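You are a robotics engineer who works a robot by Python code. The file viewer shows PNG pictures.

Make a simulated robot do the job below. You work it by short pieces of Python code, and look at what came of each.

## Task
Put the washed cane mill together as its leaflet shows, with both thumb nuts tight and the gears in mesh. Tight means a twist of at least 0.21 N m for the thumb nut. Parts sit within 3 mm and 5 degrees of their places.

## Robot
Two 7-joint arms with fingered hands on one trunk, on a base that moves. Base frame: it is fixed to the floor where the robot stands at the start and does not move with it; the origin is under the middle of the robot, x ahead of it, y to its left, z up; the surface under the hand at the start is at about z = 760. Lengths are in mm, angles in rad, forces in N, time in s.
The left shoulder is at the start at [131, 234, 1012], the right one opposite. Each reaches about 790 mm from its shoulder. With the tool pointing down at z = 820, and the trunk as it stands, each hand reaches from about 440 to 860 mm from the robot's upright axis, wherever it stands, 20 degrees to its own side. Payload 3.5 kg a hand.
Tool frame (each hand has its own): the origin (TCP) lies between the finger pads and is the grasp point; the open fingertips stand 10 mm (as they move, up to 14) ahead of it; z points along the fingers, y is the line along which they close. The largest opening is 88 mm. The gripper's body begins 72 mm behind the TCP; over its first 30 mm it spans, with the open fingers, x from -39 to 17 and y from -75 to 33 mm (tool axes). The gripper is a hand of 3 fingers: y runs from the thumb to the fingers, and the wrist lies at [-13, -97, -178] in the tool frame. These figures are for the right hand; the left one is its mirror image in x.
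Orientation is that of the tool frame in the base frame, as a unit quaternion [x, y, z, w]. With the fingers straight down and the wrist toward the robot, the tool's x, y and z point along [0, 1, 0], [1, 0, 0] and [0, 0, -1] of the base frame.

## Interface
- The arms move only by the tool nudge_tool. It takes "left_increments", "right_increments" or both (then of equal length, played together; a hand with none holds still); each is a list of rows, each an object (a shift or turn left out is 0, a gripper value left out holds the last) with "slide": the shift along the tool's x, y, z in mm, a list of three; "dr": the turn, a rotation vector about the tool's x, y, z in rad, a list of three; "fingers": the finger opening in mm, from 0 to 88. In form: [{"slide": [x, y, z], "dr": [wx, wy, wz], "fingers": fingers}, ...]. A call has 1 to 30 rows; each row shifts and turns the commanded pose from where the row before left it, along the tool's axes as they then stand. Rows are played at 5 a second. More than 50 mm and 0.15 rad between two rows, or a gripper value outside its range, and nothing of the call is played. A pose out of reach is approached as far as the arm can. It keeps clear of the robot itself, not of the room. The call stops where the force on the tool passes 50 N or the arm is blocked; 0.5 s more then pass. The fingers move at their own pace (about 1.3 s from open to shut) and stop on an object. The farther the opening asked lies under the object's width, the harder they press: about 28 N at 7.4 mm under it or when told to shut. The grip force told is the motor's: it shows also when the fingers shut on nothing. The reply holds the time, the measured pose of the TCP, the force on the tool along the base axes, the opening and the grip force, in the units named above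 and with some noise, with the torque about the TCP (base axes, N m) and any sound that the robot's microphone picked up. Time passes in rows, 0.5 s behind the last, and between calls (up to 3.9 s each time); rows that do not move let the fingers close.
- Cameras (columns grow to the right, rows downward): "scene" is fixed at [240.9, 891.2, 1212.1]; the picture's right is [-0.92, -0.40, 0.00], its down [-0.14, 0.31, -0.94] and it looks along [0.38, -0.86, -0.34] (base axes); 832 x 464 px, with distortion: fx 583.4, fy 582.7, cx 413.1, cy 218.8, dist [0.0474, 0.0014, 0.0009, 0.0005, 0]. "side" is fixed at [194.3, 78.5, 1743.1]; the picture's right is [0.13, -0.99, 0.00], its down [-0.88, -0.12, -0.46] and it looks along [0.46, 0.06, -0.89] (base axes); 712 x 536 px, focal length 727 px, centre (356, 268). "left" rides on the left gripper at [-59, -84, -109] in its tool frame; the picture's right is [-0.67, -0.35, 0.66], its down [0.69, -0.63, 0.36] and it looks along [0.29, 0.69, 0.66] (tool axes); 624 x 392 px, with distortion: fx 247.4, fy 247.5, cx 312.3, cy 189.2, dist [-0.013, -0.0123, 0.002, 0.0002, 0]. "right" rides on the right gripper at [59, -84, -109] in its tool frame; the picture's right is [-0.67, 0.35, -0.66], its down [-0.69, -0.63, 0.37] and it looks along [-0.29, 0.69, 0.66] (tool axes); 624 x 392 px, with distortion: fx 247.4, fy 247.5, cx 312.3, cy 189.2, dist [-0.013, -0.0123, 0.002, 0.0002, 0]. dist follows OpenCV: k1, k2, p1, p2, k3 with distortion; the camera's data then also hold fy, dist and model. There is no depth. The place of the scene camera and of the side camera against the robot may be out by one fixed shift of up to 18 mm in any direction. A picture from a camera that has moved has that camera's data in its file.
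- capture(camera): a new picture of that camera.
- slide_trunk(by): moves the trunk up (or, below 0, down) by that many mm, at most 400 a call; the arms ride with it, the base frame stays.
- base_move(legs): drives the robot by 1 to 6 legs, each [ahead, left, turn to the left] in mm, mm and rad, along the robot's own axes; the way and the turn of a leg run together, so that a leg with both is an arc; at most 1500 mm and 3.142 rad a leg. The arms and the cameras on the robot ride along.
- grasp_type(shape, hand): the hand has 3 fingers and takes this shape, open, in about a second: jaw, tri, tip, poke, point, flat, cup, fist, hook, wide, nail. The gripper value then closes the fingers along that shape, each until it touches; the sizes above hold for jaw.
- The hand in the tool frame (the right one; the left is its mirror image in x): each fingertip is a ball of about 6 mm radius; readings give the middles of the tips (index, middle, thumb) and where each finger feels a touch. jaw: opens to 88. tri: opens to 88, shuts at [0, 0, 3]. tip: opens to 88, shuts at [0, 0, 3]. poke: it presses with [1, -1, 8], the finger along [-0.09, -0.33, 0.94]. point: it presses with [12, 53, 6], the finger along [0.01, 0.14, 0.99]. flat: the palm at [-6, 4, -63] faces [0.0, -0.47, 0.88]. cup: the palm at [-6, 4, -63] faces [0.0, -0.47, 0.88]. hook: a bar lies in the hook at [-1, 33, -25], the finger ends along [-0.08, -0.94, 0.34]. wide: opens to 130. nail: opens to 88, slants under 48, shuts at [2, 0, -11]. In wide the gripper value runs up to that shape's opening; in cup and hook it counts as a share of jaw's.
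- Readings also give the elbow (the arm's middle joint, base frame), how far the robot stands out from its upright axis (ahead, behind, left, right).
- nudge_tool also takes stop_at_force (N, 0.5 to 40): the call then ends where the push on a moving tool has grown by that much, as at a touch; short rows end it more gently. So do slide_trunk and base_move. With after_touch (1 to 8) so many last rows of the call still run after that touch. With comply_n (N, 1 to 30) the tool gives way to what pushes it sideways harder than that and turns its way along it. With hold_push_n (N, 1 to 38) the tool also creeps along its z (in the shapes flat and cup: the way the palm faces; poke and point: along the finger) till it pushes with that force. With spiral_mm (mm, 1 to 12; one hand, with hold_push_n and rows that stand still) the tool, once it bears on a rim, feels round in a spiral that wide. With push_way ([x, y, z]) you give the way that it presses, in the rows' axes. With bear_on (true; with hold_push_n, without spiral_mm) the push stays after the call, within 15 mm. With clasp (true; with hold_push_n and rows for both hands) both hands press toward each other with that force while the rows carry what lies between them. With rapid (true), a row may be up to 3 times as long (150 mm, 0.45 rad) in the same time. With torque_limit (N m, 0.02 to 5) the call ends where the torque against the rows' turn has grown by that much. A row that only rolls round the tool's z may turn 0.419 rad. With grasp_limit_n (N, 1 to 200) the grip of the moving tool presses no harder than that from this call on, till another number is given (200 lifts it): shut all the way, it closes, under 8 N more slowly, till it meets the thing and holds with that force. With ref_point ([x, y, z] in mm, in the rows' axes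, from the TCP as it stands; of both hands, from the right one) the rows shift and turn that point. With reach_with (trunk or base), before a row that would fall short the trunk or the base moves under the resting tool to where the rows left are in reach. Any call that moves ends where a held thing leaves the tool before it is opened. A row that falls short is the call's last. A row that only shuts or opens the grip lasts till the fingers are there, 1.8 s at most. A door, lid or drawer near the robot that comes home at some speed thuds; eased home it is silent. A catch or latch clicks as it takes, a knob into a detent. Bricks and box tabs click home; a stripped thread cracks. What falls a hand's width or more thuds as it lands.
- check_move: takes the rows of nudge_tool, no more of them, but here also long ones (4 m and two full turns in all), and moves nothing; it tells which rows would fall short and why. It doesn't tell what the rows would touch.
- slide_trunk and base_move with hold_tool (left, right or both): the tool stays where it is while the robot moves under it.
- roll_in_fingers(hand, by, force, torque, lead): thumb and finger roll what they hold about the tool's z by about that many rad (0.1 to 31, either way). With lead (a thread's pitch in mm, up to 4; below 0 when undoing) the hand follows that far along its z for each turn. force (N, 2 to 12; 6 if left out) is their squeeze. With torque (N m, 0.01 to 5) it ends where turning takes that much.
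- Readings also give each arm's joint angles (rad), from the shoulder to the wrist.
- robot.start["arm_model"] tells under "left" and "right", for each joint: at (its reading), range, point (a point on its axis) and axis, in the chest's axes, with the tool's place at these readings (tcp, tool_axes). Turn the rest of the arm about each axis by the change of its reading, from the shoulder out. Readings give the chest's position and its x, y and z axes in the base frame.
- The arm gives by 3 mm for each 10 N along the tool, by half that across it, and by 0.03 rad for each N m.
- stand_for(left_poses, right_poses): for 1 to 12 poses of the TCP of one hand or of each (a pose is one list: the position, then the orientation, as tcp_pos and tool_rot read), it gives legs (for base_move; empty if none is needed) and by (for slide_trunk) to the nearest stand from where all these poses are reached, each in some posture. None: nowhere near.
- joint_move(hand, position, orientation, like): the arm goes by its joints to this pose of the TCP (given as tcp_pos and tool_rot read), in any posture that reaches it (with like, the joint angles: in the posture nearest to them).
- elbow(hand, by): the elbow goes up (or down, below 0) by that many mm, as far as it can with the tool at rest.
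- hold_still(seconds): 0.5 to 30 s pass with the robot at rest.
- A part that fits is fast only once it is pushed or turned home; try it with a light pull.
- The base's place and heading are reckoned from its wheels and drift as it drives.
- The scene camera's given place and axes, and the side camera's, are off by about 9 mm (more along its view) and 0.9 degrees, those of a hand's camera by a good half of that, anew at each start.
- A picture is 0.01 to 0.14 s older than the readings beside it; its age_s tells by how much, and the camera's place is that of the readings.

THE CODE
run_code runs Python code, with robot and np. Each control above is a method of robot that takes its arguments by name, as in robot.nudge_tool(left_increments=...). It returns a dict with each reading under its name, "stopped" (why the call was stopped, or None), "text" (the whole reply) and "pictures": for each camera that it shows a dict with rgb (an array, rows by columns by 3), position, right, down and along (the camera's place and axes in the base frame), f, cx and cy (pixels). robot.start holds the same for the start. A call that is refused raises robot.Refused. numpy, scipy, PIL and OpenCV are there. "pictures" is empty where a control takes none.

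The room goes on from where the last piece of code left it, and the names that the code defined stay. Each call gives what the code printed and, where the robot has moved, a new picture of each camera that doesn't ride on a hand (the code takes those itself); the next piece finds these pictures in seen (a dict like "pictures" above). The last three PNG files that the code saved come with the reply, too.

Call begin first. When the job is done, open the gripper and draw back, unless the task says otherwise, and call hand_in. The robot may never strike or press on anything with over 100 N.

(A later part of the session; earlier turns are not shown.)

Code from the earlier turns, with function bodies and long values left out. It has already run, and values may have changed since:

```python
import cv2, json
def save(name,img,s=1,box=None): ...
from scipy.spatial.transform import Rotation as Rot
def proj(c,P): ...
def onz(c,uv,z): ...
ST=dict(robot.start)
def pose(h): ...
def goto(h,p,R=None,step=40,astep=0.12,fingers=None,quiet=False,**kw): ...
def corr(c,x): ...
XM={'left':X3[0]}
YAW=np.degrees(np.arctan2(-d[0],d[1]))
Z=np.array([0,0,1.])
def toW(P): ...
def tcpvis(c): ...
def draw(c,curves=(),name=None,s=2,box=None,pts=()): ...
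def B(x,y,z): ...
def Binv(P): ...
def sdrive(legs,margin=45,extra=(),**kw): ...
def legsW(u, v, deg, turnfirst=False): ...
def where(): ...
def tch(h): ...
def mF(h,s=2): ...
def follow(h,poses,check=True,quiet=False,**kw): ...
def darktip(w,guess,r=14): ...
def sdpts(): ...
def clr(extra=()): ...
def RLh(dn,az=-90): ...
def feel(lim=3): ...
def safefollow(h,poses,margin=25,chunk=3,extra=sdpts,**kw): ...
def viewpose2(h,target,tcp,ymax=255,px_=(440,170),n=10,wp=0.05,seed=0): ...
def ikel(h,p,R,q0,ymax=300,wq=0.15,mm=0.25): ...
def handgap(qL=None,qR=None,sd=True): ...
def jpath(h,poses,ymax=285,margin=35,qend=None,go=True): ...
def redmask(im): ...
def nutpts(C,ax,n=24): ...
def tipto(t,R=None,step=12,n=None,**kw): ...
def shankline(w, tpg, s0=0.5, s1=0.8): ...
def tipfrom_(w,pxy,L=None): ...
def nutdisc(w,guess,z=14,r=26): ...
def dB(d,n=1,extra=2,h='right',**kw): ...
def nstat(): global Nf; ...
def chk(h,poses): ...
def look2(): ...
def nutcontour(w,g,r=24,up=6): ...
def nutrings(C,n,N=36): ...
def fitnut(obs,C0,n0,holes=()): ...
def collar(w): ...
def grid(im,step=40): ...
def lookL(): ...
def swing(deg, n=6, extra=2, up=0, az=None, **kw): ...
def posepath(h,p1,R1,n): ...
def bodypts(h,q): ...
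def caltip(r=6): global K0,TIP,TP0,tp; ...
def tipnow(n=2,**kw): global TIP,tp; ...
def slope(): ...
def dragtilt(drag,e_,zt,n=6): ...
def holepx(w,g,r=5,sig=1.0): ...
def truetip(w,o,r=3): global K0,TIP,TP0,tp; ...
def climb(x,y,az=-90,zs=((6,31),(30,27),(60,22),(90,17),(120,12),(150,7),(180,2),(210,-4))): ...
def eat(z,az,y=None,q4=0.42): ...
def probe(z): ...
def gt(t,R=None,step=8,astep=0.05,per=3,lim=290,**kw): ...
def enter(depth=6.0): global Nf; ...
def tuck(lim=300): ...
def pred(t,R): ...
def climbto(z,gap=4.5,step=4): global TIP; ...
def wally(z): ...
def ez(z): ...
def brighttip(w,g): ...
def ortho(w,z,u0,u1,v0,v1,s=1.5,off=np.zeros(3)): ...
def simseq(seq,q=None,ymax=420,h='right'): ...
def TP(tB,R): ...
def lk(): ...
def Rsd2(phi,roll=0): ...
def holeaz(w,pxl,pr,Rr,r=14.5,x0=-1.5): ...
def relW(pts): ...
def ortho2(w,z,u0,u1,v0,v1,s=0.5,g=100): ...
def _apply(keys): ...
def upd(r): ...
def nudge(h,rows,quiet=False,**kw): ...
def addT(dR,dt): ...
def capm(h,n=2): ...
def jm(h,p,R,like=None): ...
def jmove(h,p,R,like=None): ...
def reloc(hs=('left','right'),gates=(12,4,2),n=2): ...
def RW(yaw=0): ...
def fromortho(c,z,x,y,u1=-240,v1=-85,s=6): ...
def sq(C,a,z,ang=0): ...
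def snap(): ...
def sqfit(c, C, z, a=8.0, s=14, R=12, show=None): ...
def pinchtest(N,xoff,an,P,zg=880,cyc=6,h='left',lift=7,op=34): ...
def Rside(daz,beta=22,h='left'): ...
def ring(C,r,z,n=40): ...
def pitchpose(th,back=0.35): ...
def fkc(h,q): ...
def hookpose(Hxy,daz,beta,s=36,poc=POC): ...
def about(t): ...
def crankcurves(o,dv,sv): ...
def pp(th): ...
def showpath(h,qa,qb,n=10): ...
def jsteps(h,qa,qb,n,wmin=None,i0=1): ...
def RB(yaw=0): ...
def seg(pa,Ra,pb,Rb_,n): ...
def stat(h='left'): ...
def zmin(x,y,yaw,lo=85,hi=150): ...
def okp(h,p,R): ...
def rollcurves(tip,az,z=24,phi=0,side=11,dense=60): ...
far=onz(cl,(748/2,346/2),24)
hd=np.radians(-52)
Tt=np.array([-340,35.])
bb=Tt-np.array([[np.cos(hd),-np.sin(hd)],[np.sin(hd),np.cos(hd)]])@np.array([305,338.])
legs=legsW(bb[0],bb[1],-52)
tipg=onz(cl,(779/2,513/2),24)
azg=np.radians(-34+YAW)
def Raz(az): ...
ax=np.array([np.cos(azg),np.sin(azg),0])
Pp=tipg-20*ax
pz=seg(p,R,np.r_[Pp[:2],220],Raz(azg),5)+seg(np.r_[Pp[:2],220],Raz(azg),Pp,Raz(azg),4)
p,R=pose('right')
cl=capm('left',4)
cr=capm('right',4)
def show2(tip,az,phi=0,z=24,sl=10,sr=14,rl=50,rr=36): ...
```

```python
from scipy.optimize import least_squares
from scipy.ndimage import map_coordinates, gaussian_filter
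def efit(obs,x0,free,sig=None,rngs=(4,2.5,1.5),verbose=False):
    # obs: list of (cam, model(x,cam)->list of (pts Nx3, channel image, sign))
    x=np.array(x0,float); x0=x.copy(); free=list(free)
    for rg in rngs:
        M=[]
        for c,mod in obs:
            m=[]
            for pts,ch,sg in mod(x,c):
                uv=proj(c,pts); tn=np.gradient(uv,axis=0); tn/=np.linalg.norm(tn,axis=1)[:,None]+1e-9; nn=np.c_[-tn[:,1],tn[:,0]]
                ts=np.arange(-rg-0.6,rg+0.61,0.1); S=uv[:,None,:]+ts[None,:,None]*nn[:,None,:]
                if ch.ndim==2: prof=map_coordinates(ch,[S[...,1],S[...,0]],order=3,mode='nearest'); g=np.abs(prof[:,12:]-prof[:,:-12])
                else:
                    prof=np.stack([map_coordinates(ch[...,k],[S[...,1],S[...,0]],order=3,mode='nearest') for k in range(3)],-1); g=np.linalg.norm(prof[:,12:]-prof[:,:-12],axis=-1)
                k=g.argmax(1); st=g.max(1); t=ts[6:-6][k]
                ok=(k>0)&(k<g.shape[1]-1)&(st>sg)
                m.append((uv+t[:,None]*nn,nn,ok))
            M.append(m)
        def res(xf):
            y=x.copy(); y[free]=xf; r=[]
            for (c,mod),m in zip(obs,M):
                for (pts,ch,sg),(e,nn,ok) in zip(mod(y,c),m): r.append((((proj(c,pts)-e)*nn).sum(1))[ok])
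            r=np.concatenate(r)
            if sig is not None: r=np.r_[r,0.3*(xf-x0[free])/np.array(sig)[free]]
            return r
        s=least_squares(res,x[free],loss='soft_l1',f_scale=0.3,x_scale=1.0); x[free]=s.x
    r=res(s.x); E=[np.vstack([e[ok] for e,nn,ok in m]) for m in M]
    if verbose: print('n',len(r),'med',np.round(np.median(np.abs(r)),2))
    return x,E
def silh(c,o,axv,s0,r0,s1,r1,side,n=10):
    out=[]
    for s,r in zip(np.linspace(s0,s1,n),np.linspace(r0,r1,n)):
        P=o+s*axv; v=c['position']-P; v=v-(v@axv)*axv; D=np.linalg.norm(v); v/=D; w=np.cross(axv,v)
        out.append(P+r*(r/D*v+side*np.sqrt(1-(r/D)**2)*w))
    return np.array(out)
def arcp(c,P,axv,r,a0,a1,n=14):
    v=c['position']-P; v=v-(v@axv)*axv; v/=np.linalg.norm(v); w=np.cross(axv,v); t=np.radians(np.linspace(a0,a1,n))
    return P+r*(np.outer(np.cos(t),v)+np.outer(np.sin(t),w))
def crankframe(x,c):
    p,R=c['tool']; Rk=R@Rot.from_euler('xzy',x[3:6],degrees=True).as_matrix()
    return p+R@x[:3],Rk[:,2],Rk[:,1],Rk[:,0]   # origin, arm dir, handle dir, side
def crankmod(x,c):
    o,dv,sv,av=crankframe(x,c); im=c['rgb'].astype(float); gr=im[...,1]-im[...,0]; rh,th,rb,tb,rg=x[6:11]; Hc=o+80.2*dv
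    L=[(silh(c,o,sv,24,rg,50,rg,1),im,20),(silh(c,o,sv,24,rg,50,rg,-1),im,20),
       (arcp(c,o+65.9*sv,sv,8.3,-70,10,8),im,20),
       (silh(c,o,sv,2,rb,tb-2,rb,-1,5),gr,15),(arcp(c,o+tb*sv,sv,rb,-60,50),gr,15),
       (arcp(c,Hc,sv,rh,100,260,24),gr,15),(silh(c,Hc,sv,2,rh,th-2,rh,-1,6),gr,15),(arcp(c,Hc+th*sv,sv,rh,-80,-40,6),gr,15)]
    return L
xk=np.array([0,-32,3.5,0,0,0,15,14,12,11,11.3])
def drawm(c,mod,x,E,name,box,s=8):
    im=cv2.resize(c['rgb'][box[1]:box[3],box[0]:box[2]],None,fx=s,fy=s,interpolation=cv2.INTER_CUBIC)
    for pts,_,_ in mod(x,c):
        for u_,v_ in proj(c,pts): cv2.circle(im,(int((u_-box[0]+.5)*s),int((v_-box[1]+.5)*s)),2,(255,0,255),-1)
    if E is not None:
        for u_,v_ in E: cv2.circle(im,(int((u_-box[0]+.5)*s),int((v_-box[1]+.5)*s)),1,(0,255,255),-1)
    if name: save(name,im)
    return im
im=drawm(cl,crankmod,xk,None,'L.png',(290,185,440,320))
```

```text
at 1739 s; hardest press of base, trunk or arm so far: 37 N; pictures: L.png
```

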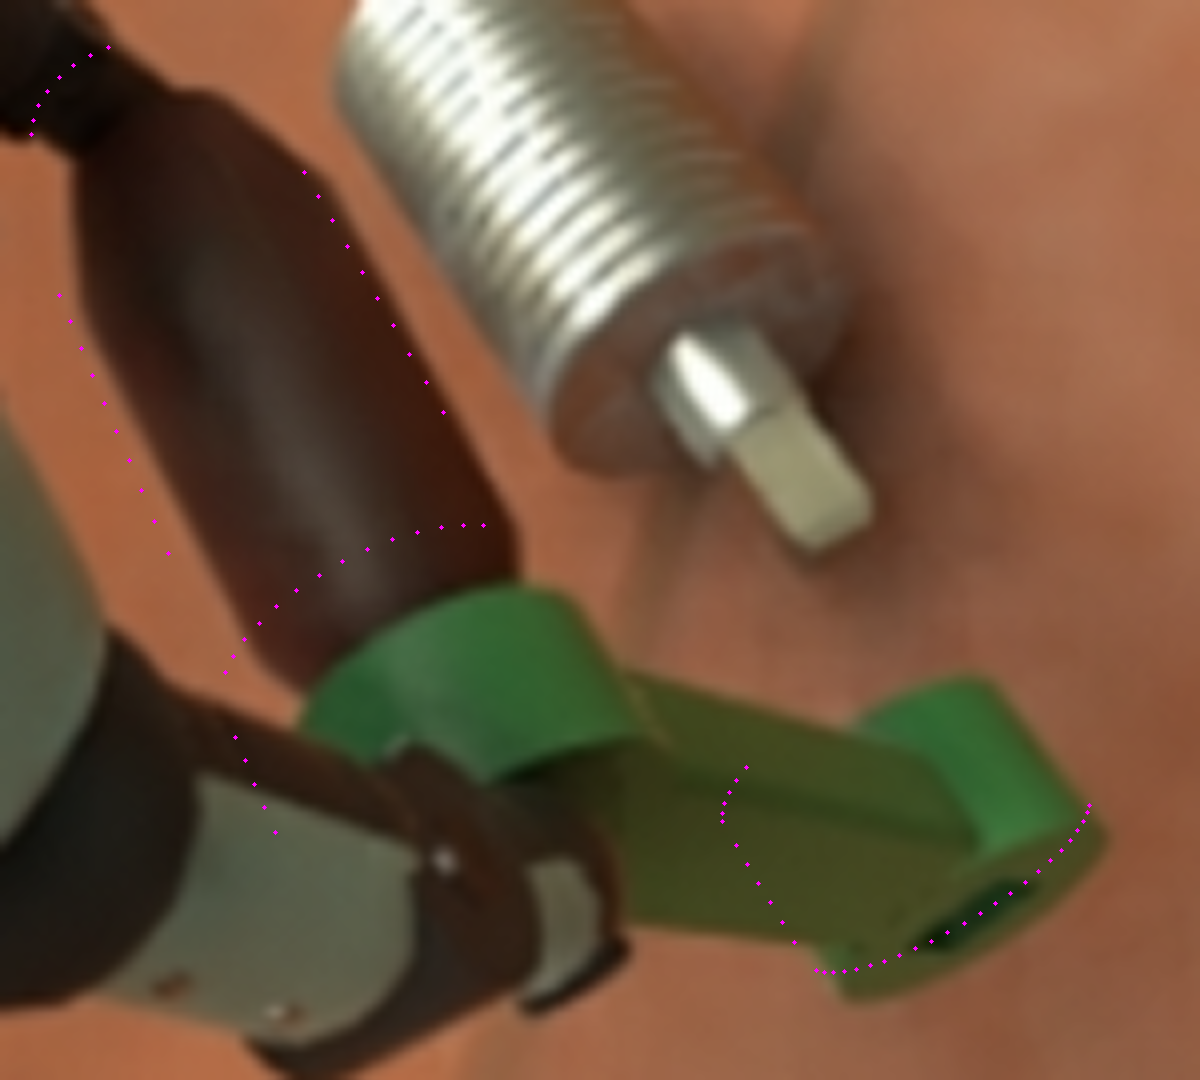

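```python
print(XM)
def capc(h,n=3):
    c=corr(capm(h,n),XM[h]); c['tool_read']=c['tool']; return c
clc=corr(cl,XM['left']); print(clc['tool'][0],tcpvis(clc)[0],clc['position'],cl['position'])
def crankmod(x,c):
    o,dv,sv,av=crankframe(x,c); im=c['rgb'].astype(float); gr=im[...,1]-im[...,0]; rh,th,rb,tb,rg=x[6:11]; Hc=o+80.2*dv
    L=[(silh(c,o,sv,24,rg,50,rg,1),im,20),(silh(c,o,sv,24,rg,50,rg,-1),im,20),
       (silh(c,o,sv,2,rb,tb-2,rb,1,5),im,15),(arcp(c,o+tb*sv,sv,rb,-60,50),gr,15),(arcp(c,o,sv,rb,15,60,6),im,15),
       (arcp(c,Hc,sv,rh,100,260,24),gr,15),(silh(c,Hc,sv,2,rh,th-2,rh,1,6),gr,15),(arcp(c,Hc+th*sv,sv,rh,20,75,8),gr,15)]
    return L
xk=np.array([0,-33,4.5,0,0,0,15,14,12,11,11.3])
x,E=efit([(clc,crankmod)],xk,range(6),sig=[3,1.5,3,3,3,10,1,1,1,1,1],rngs=(6,4,2.5),verbose=True); print(x)
x,E=efit([(clc,crankmod)],x,range(11),sig=[3,1.0,3,3,3,10,1,1,1,1,1],rngs=(2.5,1.5),verbose=True); print(x)
im=drawm(clc,crankmod,x,E[0],'L.png',(290,185,440,320))
```

```text
{'left': array([-3.3 , -1.79, -2.6 ,  0.  ,  0.  ,  0.  ]), 'right': array([ 0.08,  0.71, -1.39,  0.01,  0.  ,  0.  ]), 'side': array([-12.58,  -0.47,  -7.95,   0.01,   0.01,   0.01]), 'scene': array([ -4.13, -10.09, -25.35,  -0.02,  -0.  ,   0.  ])}
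[343.84 101.24 150.1 ] [343.7  102.53 151.53] [243.52  82.54 265.04] [242.99  82.51 260.5 ]
n 87 med 0.31
[  1.5  -34.45   4.36  -0.72   0.64   0.64  15.    14.    12.    11.    11.3 ]
n 92 med 0.13
[  0.99 -34.78   4.88  -0.81  -0.41   0.64  14.26  15.84  11.28  11.99  11.19]
at 1739 s; hardest press of base, trunk or arm so far: 37 N; pictures: L.png
```

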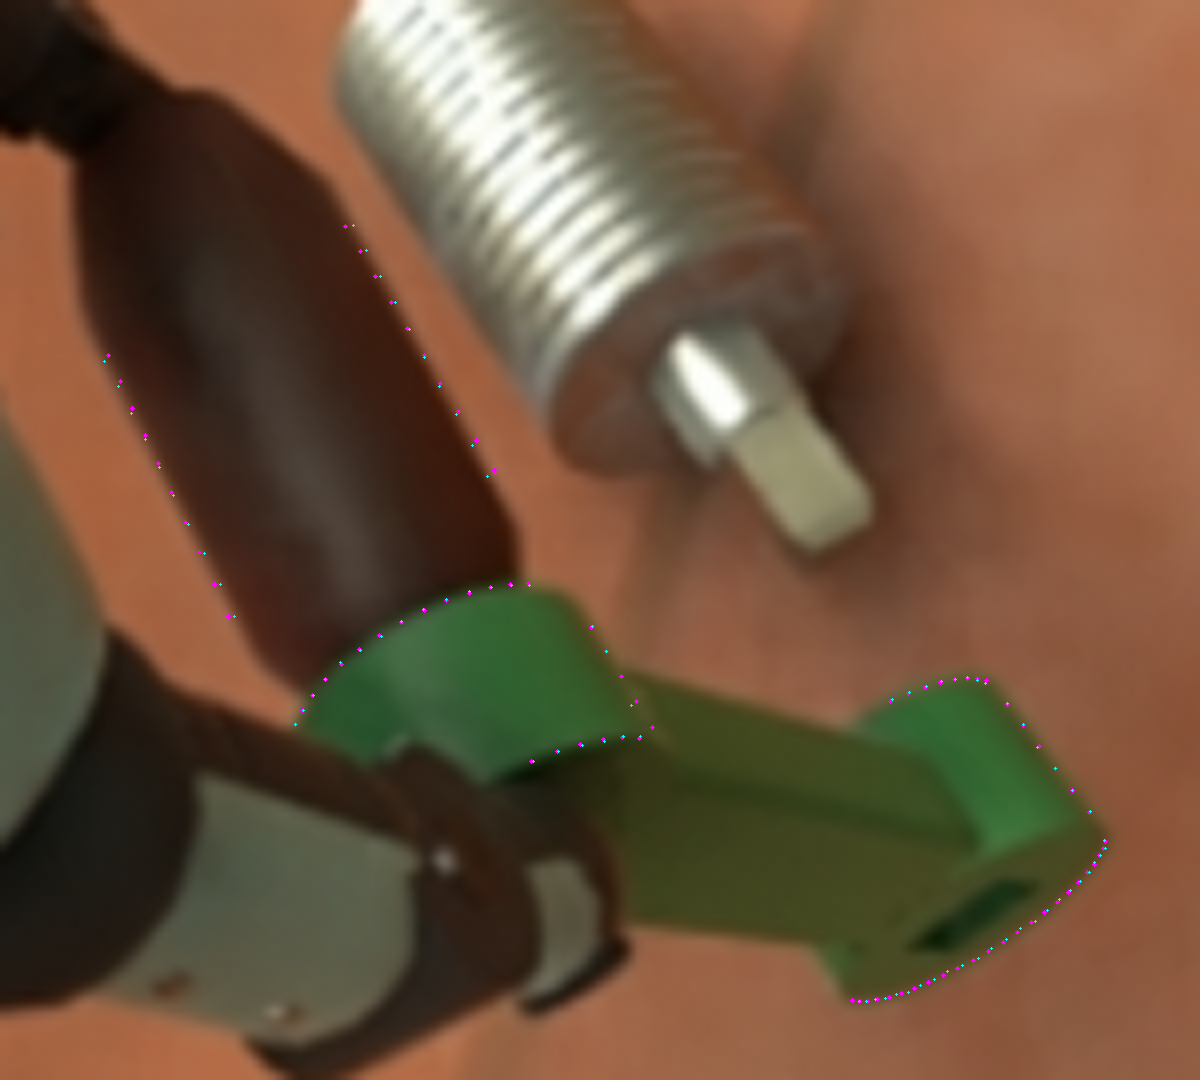

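```python
XK=x.copy()
def capc(h,n=3):
    c=corr(capm(h,n),XM[h]); return c
def rollframe(x):
    az=np.radians(x[3]); ax=np.array([np.cos(az),np.sin(az),0]); la=np.cross(Z,ax); return np.array(x[:3]),ax,la
def rollmod(x,c,sq=True):
    o,ax,la=rollframe(x); im=c['rgb'].astype(float); rb,Lb,sj,ph,sd=x[4],x[5],x[6],np.radians(x[7]),x[8]
    L=[(silh(c,o,ax,sj+6,rb,sj+Lb-6,rb,1,14),im,10),(silh(c,o,ax,sj+6,rb,sj+Lb-6,rb,-1,14),im,10),
       (arcp(c,o+(sj+Lb)*ax,ax,rb,-70,70,16),im,15),(arcp(c,o+sj*ax,ax,rb-1,-65,45,14),im,15),
       (silh(c,o,ax,21,8,sj-2,8,1,5),im,12),(silh(c,o,ax,21,8,sj-2,8,-1,5),im,12)]
    if sq:
        nrm=np.cos(ph)*Z-np.sin(ph)*la; tg=np.sin(ph)*Z+np.cos(ph)*la
        for sgn in (1,-1): L.append((np.array([o+s*ax+sd/2*(nrm+sgn*tg) for s in np.linspace(4,17,8)]),im,12))
        L.append((np.array([o+4*(-nrm*0+nrm)+t*tg for t in np.linspace(-2.5,2.5,4)]),im,12))
    return L
V3=[clc]
p,R=pose('left'); la=np.cross(Z,ax)
goto('left',p+45*la+35*ax-10*Z,R,quiet=True); V3.append(capc('left',4)); stat()
goto('left',p+0*la+55*ax-5*Z,R,quiet=True); V3.append(capc('left',4)); stat()
t0_=onz(clc,(319+76,167+83),24)
xr=np.array([t0_[0],t0_[1],24,-34+YAW,23.7,69,30.6,30,11])
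ims=[]
for c in V3:
    uv=proj(c,np.array([t0_+50*ax]))[0]; b=(int(uv[0])-60,int(uv[1])-60,int(uv[0])+60,int(uv[1])+60)
    ims.append(drawm(c,rollmod,xr,None,None,b,s=5))
save('L.png',np.hstack(ims))
```

```text
left B [265.3 378.4 140. ] q [ 0.13  0.19  0.14  0.85 -0.06  0.19  0.31] elb [ 70. 301. 584.] clr (np.float64(78.44346336106554), 'roller') w 63.9 
left B [300.  343.8 145.5] q [ 0.15  0.09  0.21  0.95 -0.07  0.06  0.27] elb [ 75. 275. 576.] clr (np.float64(83.58885430755205), 'roller') w 64.2
at 1741 s; hardest press of base, trunk or arm so far: 37 N; pictures: scene, side, L.png
```

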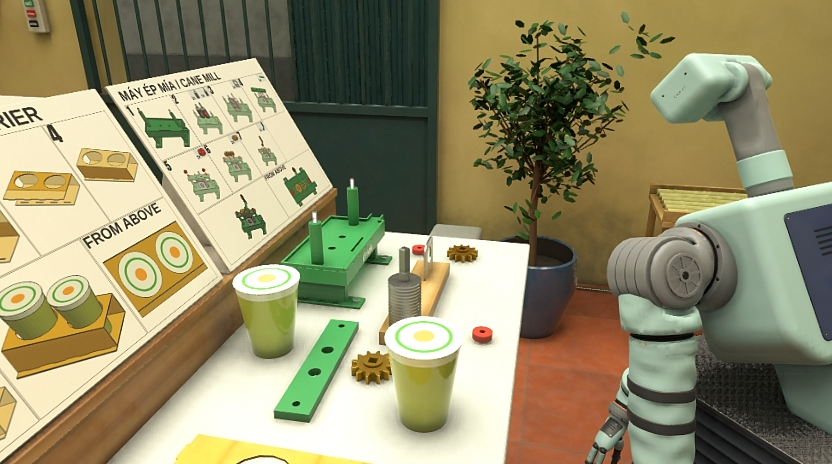

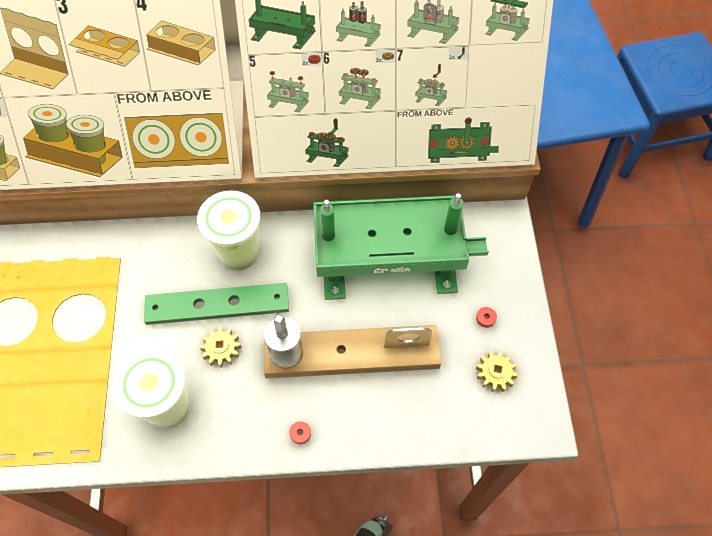

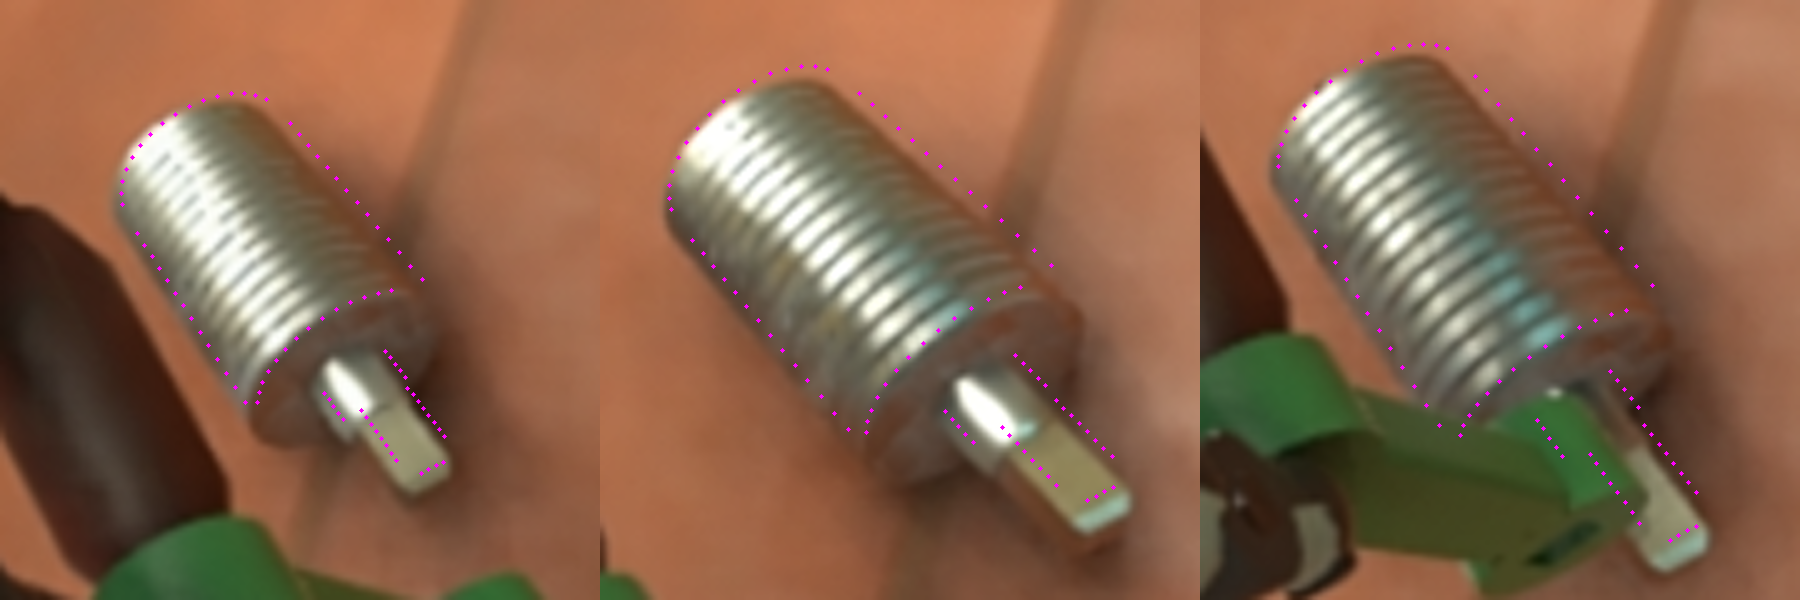

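```python
def rollmod(x,c,sq=True,body=True):
    o,ax,la=rollframe(x); im=c['rgb'].astype(float); rb,Lb,sj,ph,sd=x[4],x[5],x[6],np.radians(x[7]),x[8]
    L=[(silh(c,o,ax,sj+6,rb,sj+Lb-6,rb,1,14),im,10),(silh(c,o,ax,sj+6,rb,sj+Lb-6,rb,-1,14),im,10),
       (arcp(c,o+(sj+Lb)*ax,ax,rb-0.5,-70,70,16),im,15),(arcp(c,o+sj*ax,ax,rb-1.5,-65,45,14),im,15)]
    if sq:
        L+=[(silh(c,o,ax,21,8,sj-2,8,1,5),im,12),(silh(c,o,ax,21,8,sj-2,8,-1,5),im,12)]
        nrm=np.cos(ph)*Z-np.sin(ph)*la; tg=np.sin(ph)*Z+np.cos(ph)*la
        for sgn in (1,-1): L.append((np.array([o+s*ax+sd/2*(nrm+sgn*tg) for s in np.linspace(4,17,8)]),im,12))
        L.append((np.array([o+4*nrm+t*tg for t in np.linspace(-2.5,2.5,4)]),im,12))
    return L
rollbody=lambda x,c:rollmod(x,c,False)
xr[:3]+=1.5*la-2*ax; xr[7]=36; xr[6]=32
obs=[(V3[0],rollmod),(V3[1],rollmod),(V3[2],rollbody)]
sg=[5,5,3,3,1,2,2,15,0.5]
xr1,E=efit(obs,xr,[0,1,3],sig=sg,rngs=(3,2),verbose=True); print(xr1)
xr1,E=efit(obs,xr1,range(9),sig=sg,rngs=(2,1.5,1.2),verbose=True); print(xr1,Binv(xr1[:3]))
ims=[]
for c,e in zip(V3,E):
    uv=proj(c,np.array([t0_+50*ax]))[0]; b=(int(uv[0])-60,int(uv[1])-60,int(uv[0])+60,int(uv[1])+60)
    ims.append(drawm(c,rollmod,xr1,e,None,b,s=5))
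save('L.png',np.hstack(ims))
uv=proj(V3[1],np.array([t0_+15*ax]))[0]; drawm(V3[1],rollmod,xr1,None,'L2.png',(int(uv[0])-28,int(uv[1])-28,int(uv[0])+28,int(uv[1])+28),s=16);
```

```text
n 215 med 0.28
[362.7   95.27  24.   -23.5   23.7   69.    32.    36.    11.  ]
n 211 med 0.18
[362.17  95.18  24.72 -23.36  23.65  68.27  32.67  30.05  11.37] [265.74 332.37  24.72]
at 1741 s; hardest press of base, trunk or arm so far: 37 N; pictures: L.png, L2.png
```

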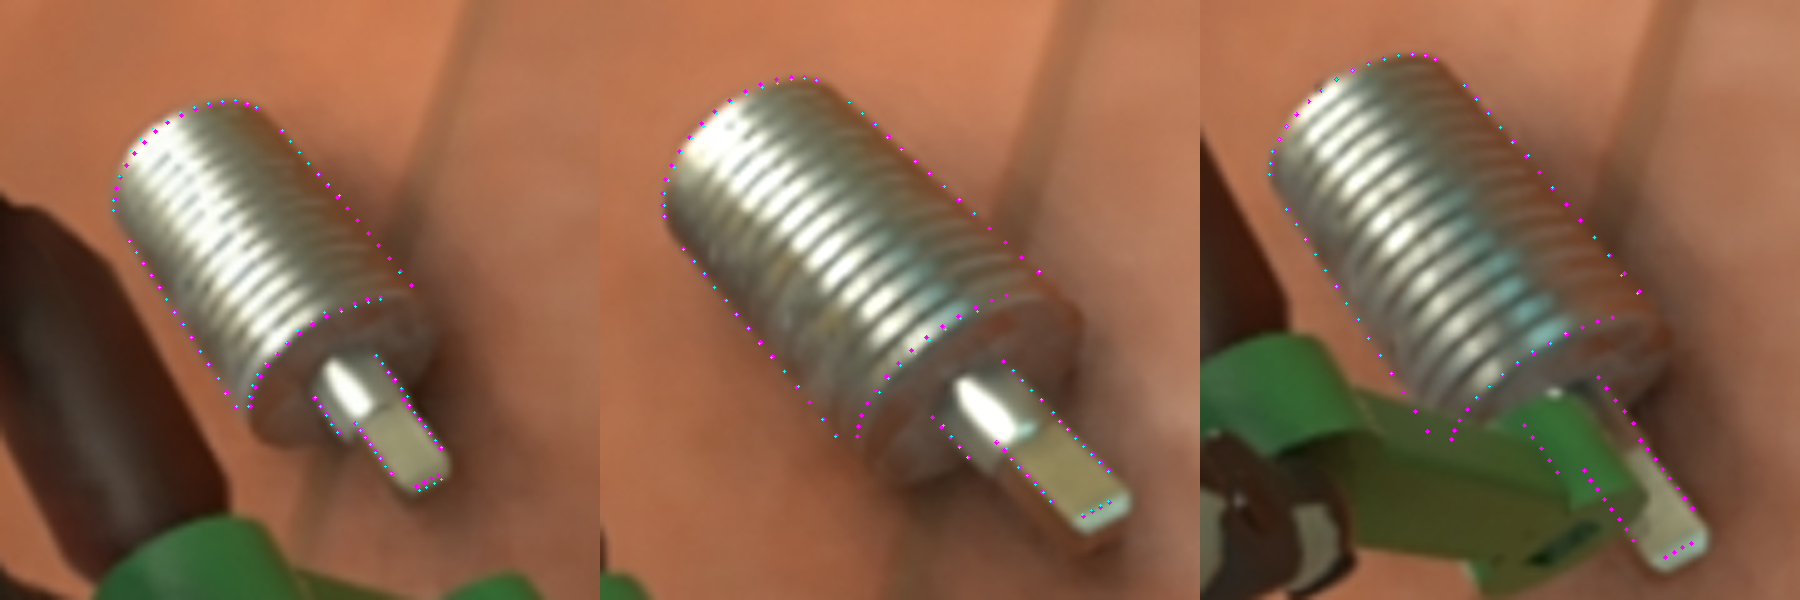

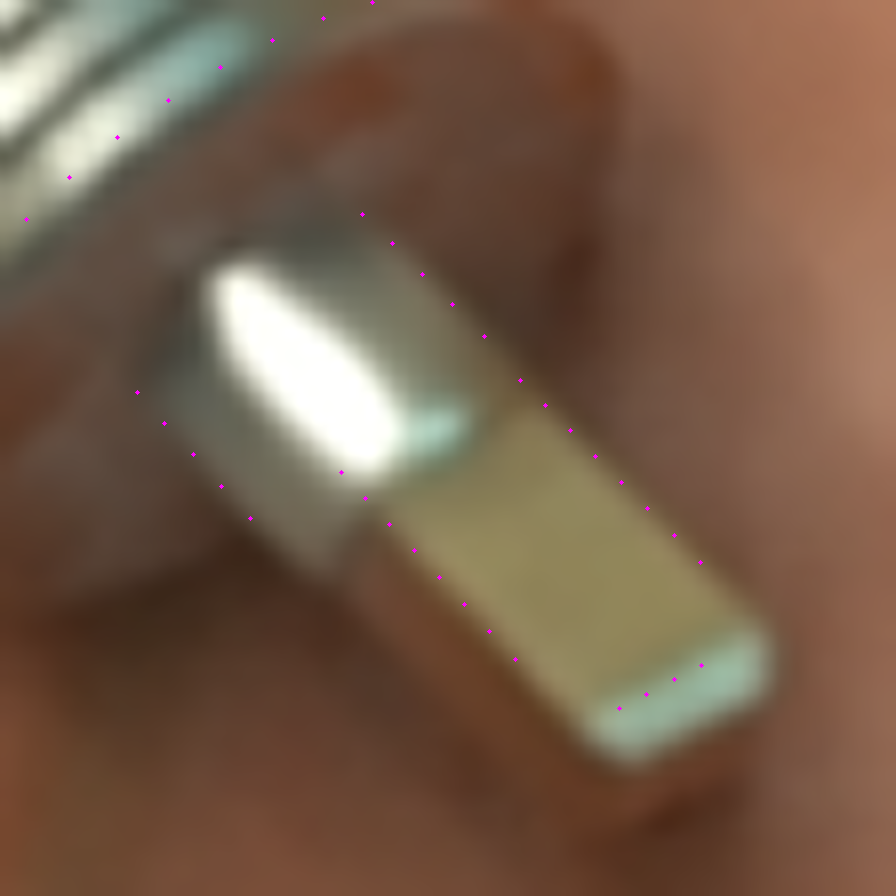

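```python
XR=xr1.copy(); o,ax,la=rollframe(XR); XR[:3]-=2.5*ax; XR[6]+=2.5; XR[2]=24.3
def rollmod(x,c,sq=True,body=True):
    o,ax,la=rollframe(x); im=c['rgb'].astype(float); rb,Lb,sj,ph,sd=x[4],x[5],x[6],np.radians(x[7]),x[8]
    L=[(silh(c,o,ax,sj+6,rb,sj+Lb-6,rb,1,14),im,10),(silh(c,o,ax,sj+6,rb,sj+Lb-6,rb,-1,14),im,10),
       (arcp(c,o+(sj+Lb)*ax,ax,rb-0.5,-70,70,16),im,15),(arcp(c,o+sj*ax,ax,rb-1.5,-65,45,14),im,15)]
    if sq:
        L+=[(silh(c,o,ax,23.5,8,sj-2,8,1,5),im,12),(silh(c,o,ax,23.5,8,sj-2,8,-1,5),im,12)]
        nrm=np.cos(ph)*Z-np.sin(ph)*la; tg=np.sin(ph)*Z+np.cos(ph)*la
        for sgn in (1,-1): L.append((np.array([o+s*ax+sd/2*(nrm+sgn*tg) for s in np.linspace(6,18,8)]),im,12))
    return L
def fitk(c,x0=None):
    c['tool']=tcpvis(c); x0=XK if x0 is None else x0
    x,E=efit([(c,crankmod)],x0,range(6),sig=[1.5,1.0,1.5,2,2,20,1,1,1,1,1],rngs=(3,2,1.5)); return x,E[0]
def hubpos(x,c):
    o,dv,sv,av=crankframe(x,c); return o+80.2*dv+x[7]*sv,dv,sv   # centre of entry face
o,ax,la=rollframe(XR); RT=Raz(np.radians(XR[3]))
def tcp_for(s,t,z):  # hub entry face at (s along, t left, z) of roller frame -> read TCP
    o,ax,la=rollframe(XR); return np.r_[o[:2],0]+(s+19)*ax+t*la+(z+83.7)*Z
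p,R=pose('left')
pa=tcp_for(62,-44,78); pb_=tcp_for(62,-44,32); print(Binv(pb_))
pz=seg(p,R,np.r_[p[:2],pa[2]],RT,2)+seg(np.r_[p[:2],pa[2]],RT,pa,RT,6)+seg(pa,RT,pb_,RT,6)
follow('left',pz,quiet=True); nudge('left',[{}]*3,quiet=True); stat()
c=capc('left',4); xk,E=fitk(c); print(xk[:6]); Hh,dv,sv=hubpos(xk,c); print('hub s,t,z',(Hh-o)@ax,(Hh-o)@la,Hh[2])
im=drawm(c,lambda x,c:rollmod(XR,c)+crankmod(xk,c),None,None,'L.png',(290,170,470,390),s=5)
```

```text
[354.01 314.85 115.7 ]
left B [354.1 312.1 116.5] q [ 0.44  0.02  0.44  0.6  -0.21  0.19  0.13] elb [156. 251. 562.] clr (np.float64(56.36948604453528), 'roller') w 64.2 
[  0.14 -34.14   6.45  -0.84  -0.07   0.62]
hub s,t,z 64.33795050661392 -45.870889925415426 29.42631264717335
at 1745 s; hardest press of base, trunk or arm so far: 37 N; pictures: scene, side, L.png
```

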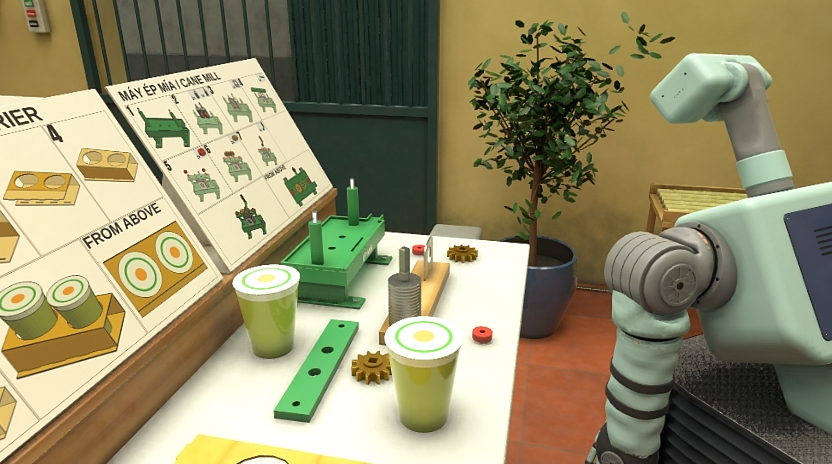

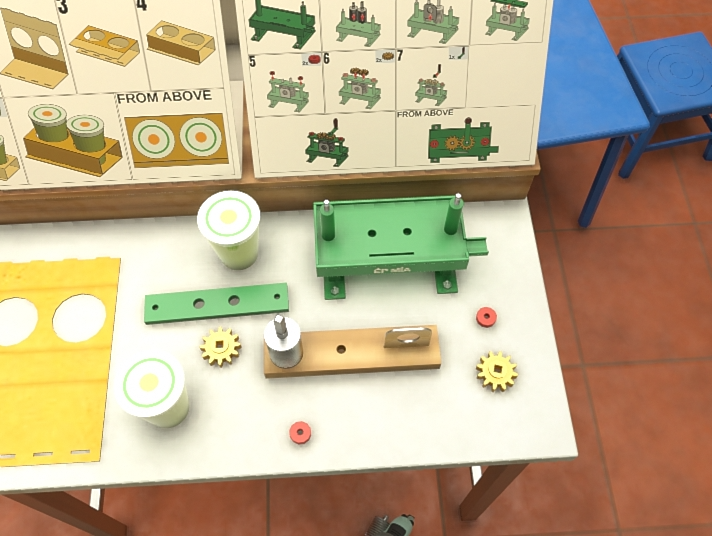

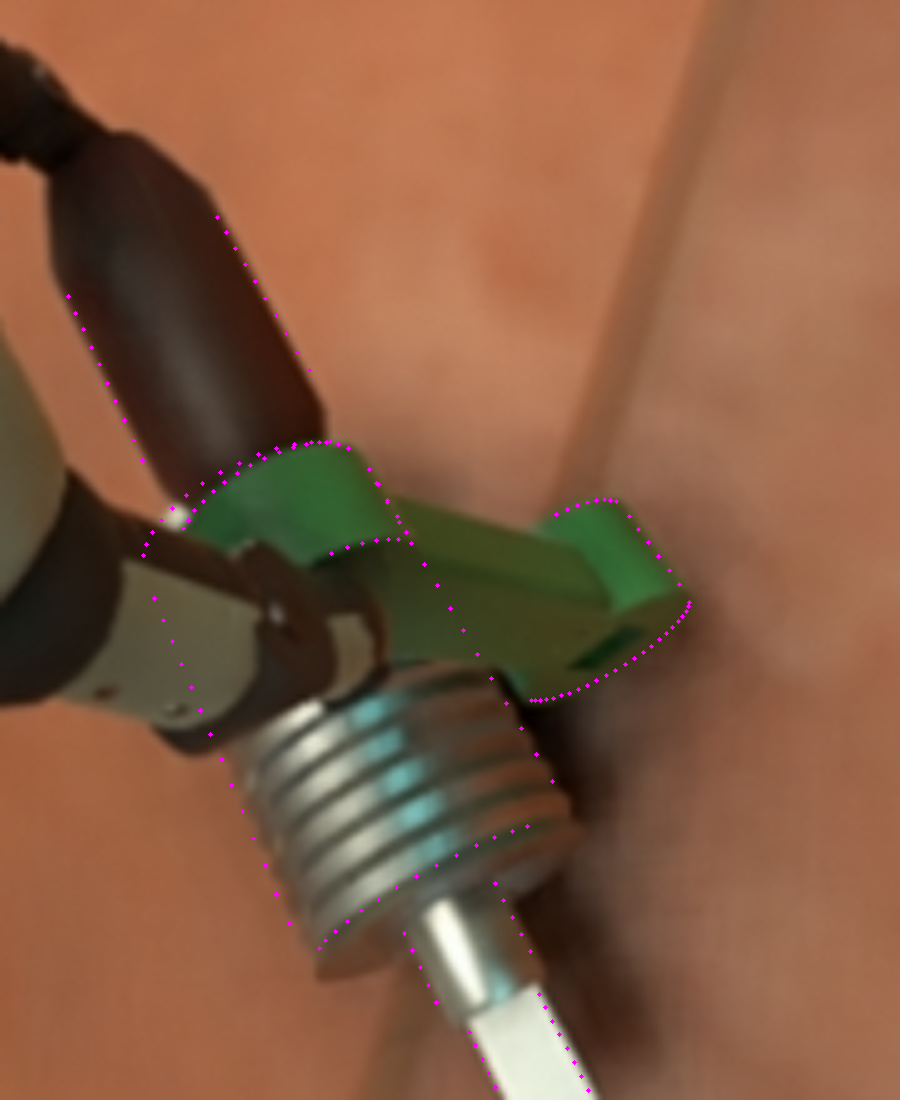

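```python
def mv(h,dvec,n,extra=0,**kw):
    R=pose(h)[1]; v=R.T@np.array(dvec,float)/n
    return nudge(h,[{'slide':[float(t) for t in v]} for i in range(n)]+[{}]*extra,quiet=True,**kw)
c0=c
mv('left',15*la,15,extra=4); stat(); tch('left')
c=capc('left',4); xk,E=fitk(c); print(xk[:6]); Hh,dv,sv=hubpos(xk,c); print('hub s,t,z',(Hh-o)@ax,(Hh-o)@la,Hh[2])
im=drawm(c,lambda x,c:rollmod(XR,c)+crankmod(xk,c),None,None,'L.png',(290,170,470,390),s=5)
```

```text
left B [349.8 327.1 115.3] q [ 0.43  0.07  0.4   0.57 -0.2   0.21  0.17] elb [158. 265. 561.] clr (np.float64(54.324774400433725), 'roller') w 64.2 
   tips [[-0.6, 38.2, 3.5], [7.8, -2.0, -49.1], [-0.4, -35.7, 2.8]] touch [[-0.5, 36.4, 4.0], None, [0.0, -32.0, 2.6]] meanF [-0.2, -0.42, -1.61] w 64.2 gf 14.2
[ -0.94 -34.22   6.47  -0.73  -0.67   1.61]
hub s,t,z 63.43230951244931 -29.90165693239984 28.892479886834398
at 1749 s; hardest press of base, trunk or arm so far: 37 N; pictures: scene, side, L.png
```

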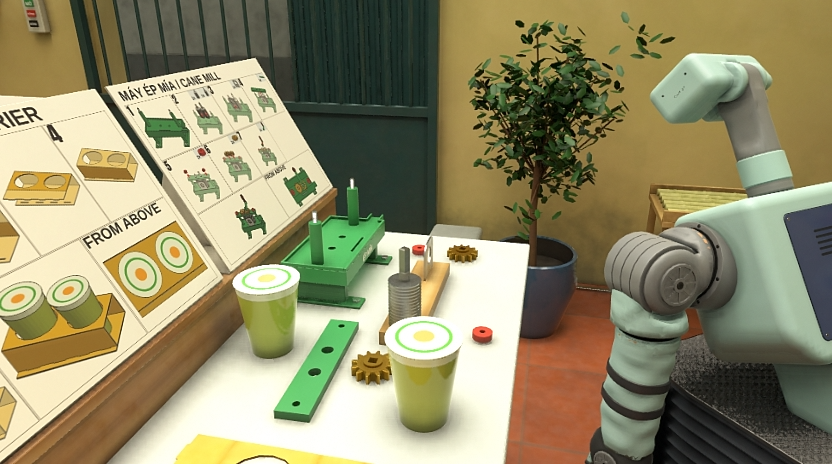

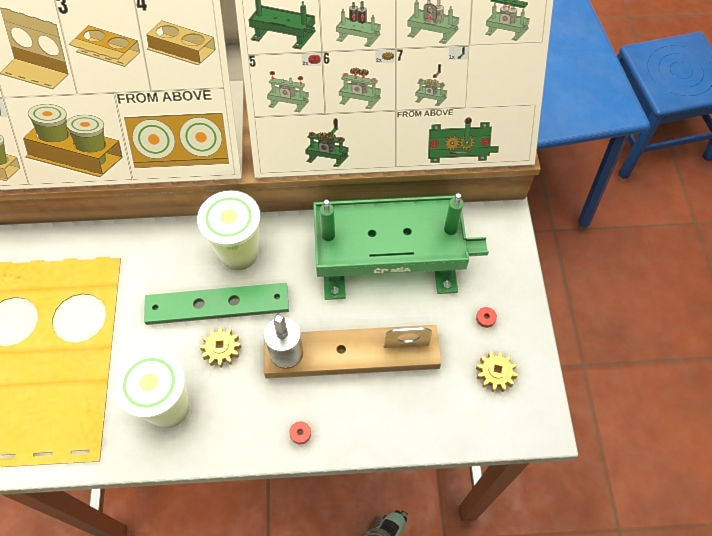

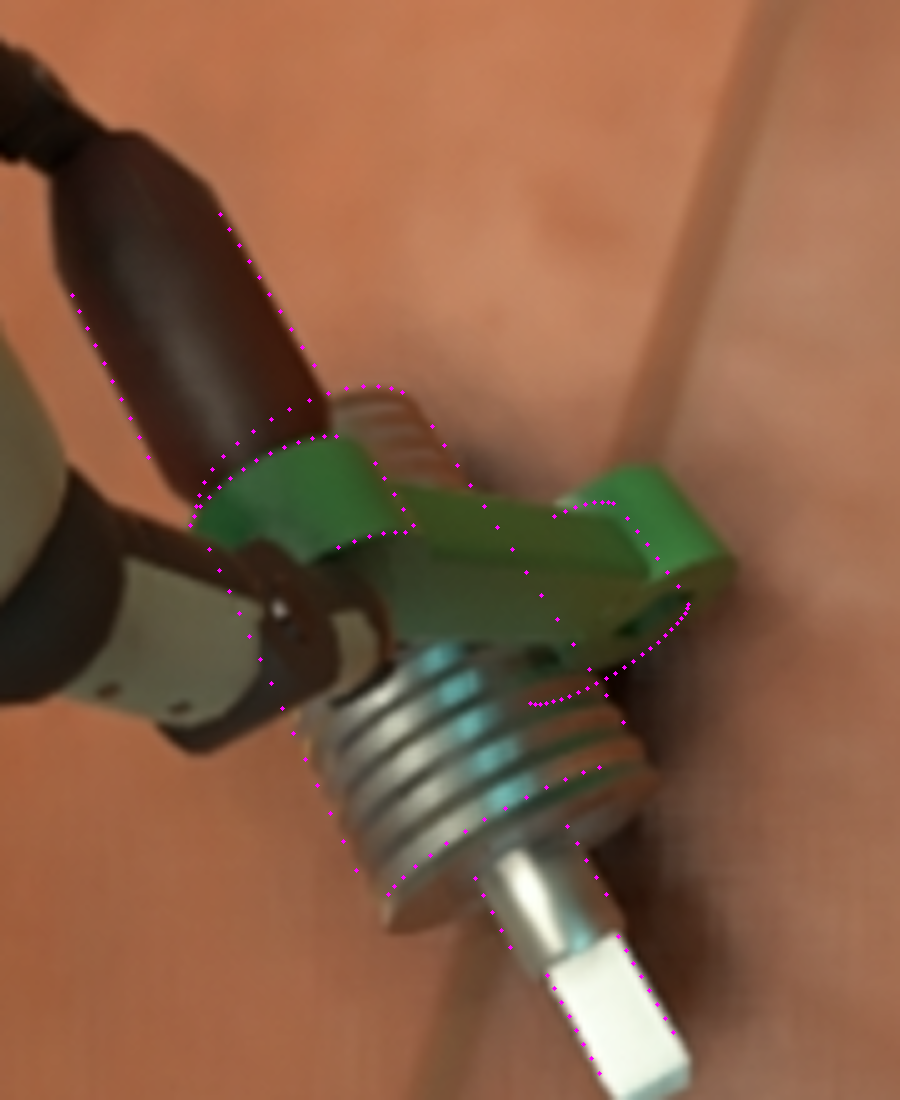

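```python
def Fm(s=2,h='left'):
    upd(robot.hold_still(seconds=s)); F=np.array(ST[h+'_mean force']); return np.round([F@ax,F@la,F[2]],2)
def fitk(c,x0=None,wide=False):
    c['tool']=tcpvis(c); x0=(XK if x0 is None else x0).copy(); x0[2]=5.5; best=None
    # coarse swing from the green mask
    im=c['rgb'].astype(float); gr=gaussian_filter(im[...,1]-im[...,0],1.0); sc=[]
    angs=np.arange(-40,41,1.0)
    for a_ in angs:
        y=x0.copy(); y[5]=a_; o_,dv,sv,av=crankframe(y,c); Hc=o_+80.2*dv
        pin=np.vstack([arcp(c,Hc+s*sv,sv,12,40,140,8) for s in (2,7,12)]); pout=np.vstack([arcp(c,Hc+s*sv,sv,17.5,70,110,5) for s in (2,7,12)])
        f=lambda P:map_coordinates(gr,proj(c,P).T[::-1],order=1).mean()
        sc.append(f(pin)-f(pout))
    x0[5]=angs[int(np.argmax(sc))]
    x,E=efit([(c,crankmod)],x0,[0,1,3,4,5],sig=[1.5,1.0,1.5,2,2,20,1,1,1,1,1],rngs=(3,2,1.5)); return x,E[0]
def see(box=(290,170,470,390),s=5,name='L.png'):
    global c,xk,Hh
    c=capc('left',4); xk,E=fitk(c); Hh,dv,sv=hubpos(xk,c); o,ax,la=rollframe(XR)
    print('crank',np.round(xk[:6],1),'hub s,t,z',np.round([(Hh-o)@ax,(Hh-o)@la,Hh[2]],1),'lean %.1f pitch %.1f yaw %.1f'%(np.degrees(np.arcsin(dv@la)),np.degrees(np.arcsin(-sv[2])),np.degrees(np.arcsin(sv@la))))
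    return drawm(c,lambda x,c:rollmod(XR,c)+crankmod(xk,c),None,None,name,box,s=s)
print(Fm(3))
nudge('left',[{'fingers':0},{},{}],quiet=True,grasp_limit_n=23)
mv('left',6*la,8,extra=2); print(Fm(3)); stat(); see();
```

```text
[-0.01 -0.49 -1.89]
[-0.16 -0.44 -1.98]
left B [348.  331.3 115.1] q [ 0.43  0.08  0.38  0.56 -0.2   0.22  0.19] elb [160. 266. 560.] clr (np.float64(53.097860551263395), 'roller') w 61.2 
crank [ -1.7 -34.4   5.5  -1.   -0.2  -8.1] hub s,t,z [ 64.5 -38.7  30. ] lean -8.2 pitch -0.9 yaw 0.4
at 1758 s; hardest press of base, trunk or arm so far: 37 N; pictures: scene, side, L.png
```

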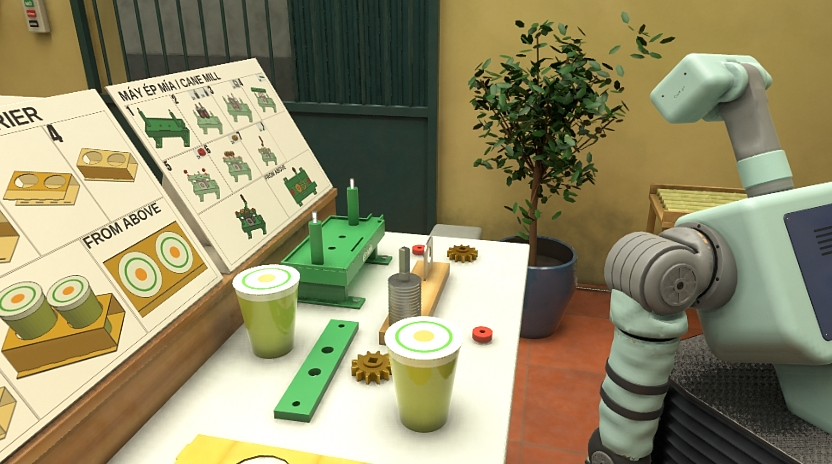

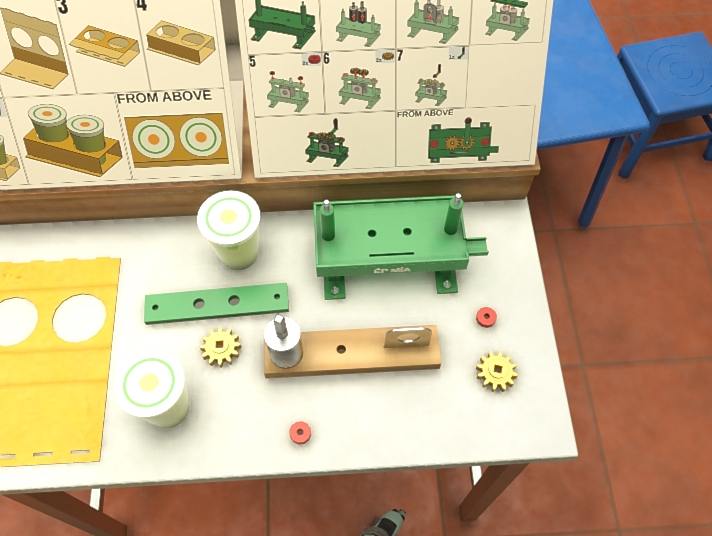

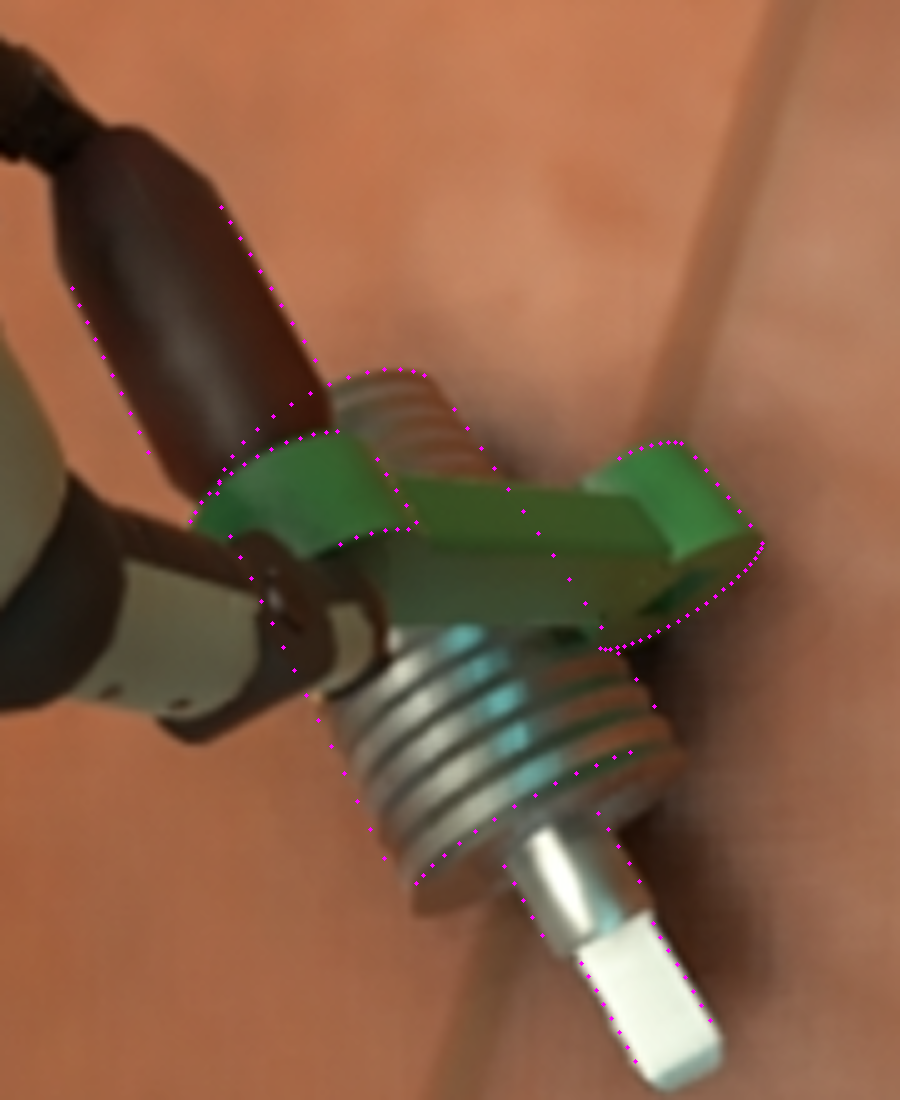

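```python
mv('left',-5*ax+10*la-2*Z,10,extra=2); print(Fm(2)); stat(); im1=see(name=None)
mv('left',-5*ax+10*la-1*Z,10,extra=2); print(Fm(2)); stat(); im2=see(name=None); tch('left')
save('L.png',np.hstack([im1,im2]))
```

```text
[-0.12 -0.87 -1.94]
left B [340.7 339.9 111.6] q [ 0.43  0.11  0.36  0.52 -0.2   0.25  0.21] elb [158. 276. 562.] clr (np.float64(51.22145642618652), 'roller') w 61.2 
crank [ -2.6 -34.5   5.5  -1.2  -0.4 -14.9] hub s,t,z [ 58.4 -38.9  30.7] lean -14.9 pitch -1.1 yaw 0.8
[ 0.05 -0.89 -1.67]
left B [332.  349.7 112.5] q [ 0.42  0.13  0.34  0.5  -0.2   0.28  0.22] elb [159. 282. 565.] clr (np.float64(50.53240682846619), 'roller') w 61.2 
crank [ -3.2 -34.4   5.5  -1.4  -0.1 -21.8] hub s,t,z [ 54.2 -37.1  33.3] lean -21.8 pitch -1.2 yaw 0.7
   tips [[-0.2, 38.4, 3.4], [7.8, -2.0, -49.1], [-0.9, -34.6, 2.9]] touch [[0.3, 35.8, 3.0], None, [-0.1, -32.7, 3.3]] meanF [-0.31, -0.84, -1.67] w 61.2 gf 23.0
at 1767 s; hardest press of base, trunk or arm so far: 37 N; pictures: scene, side, L.png
```

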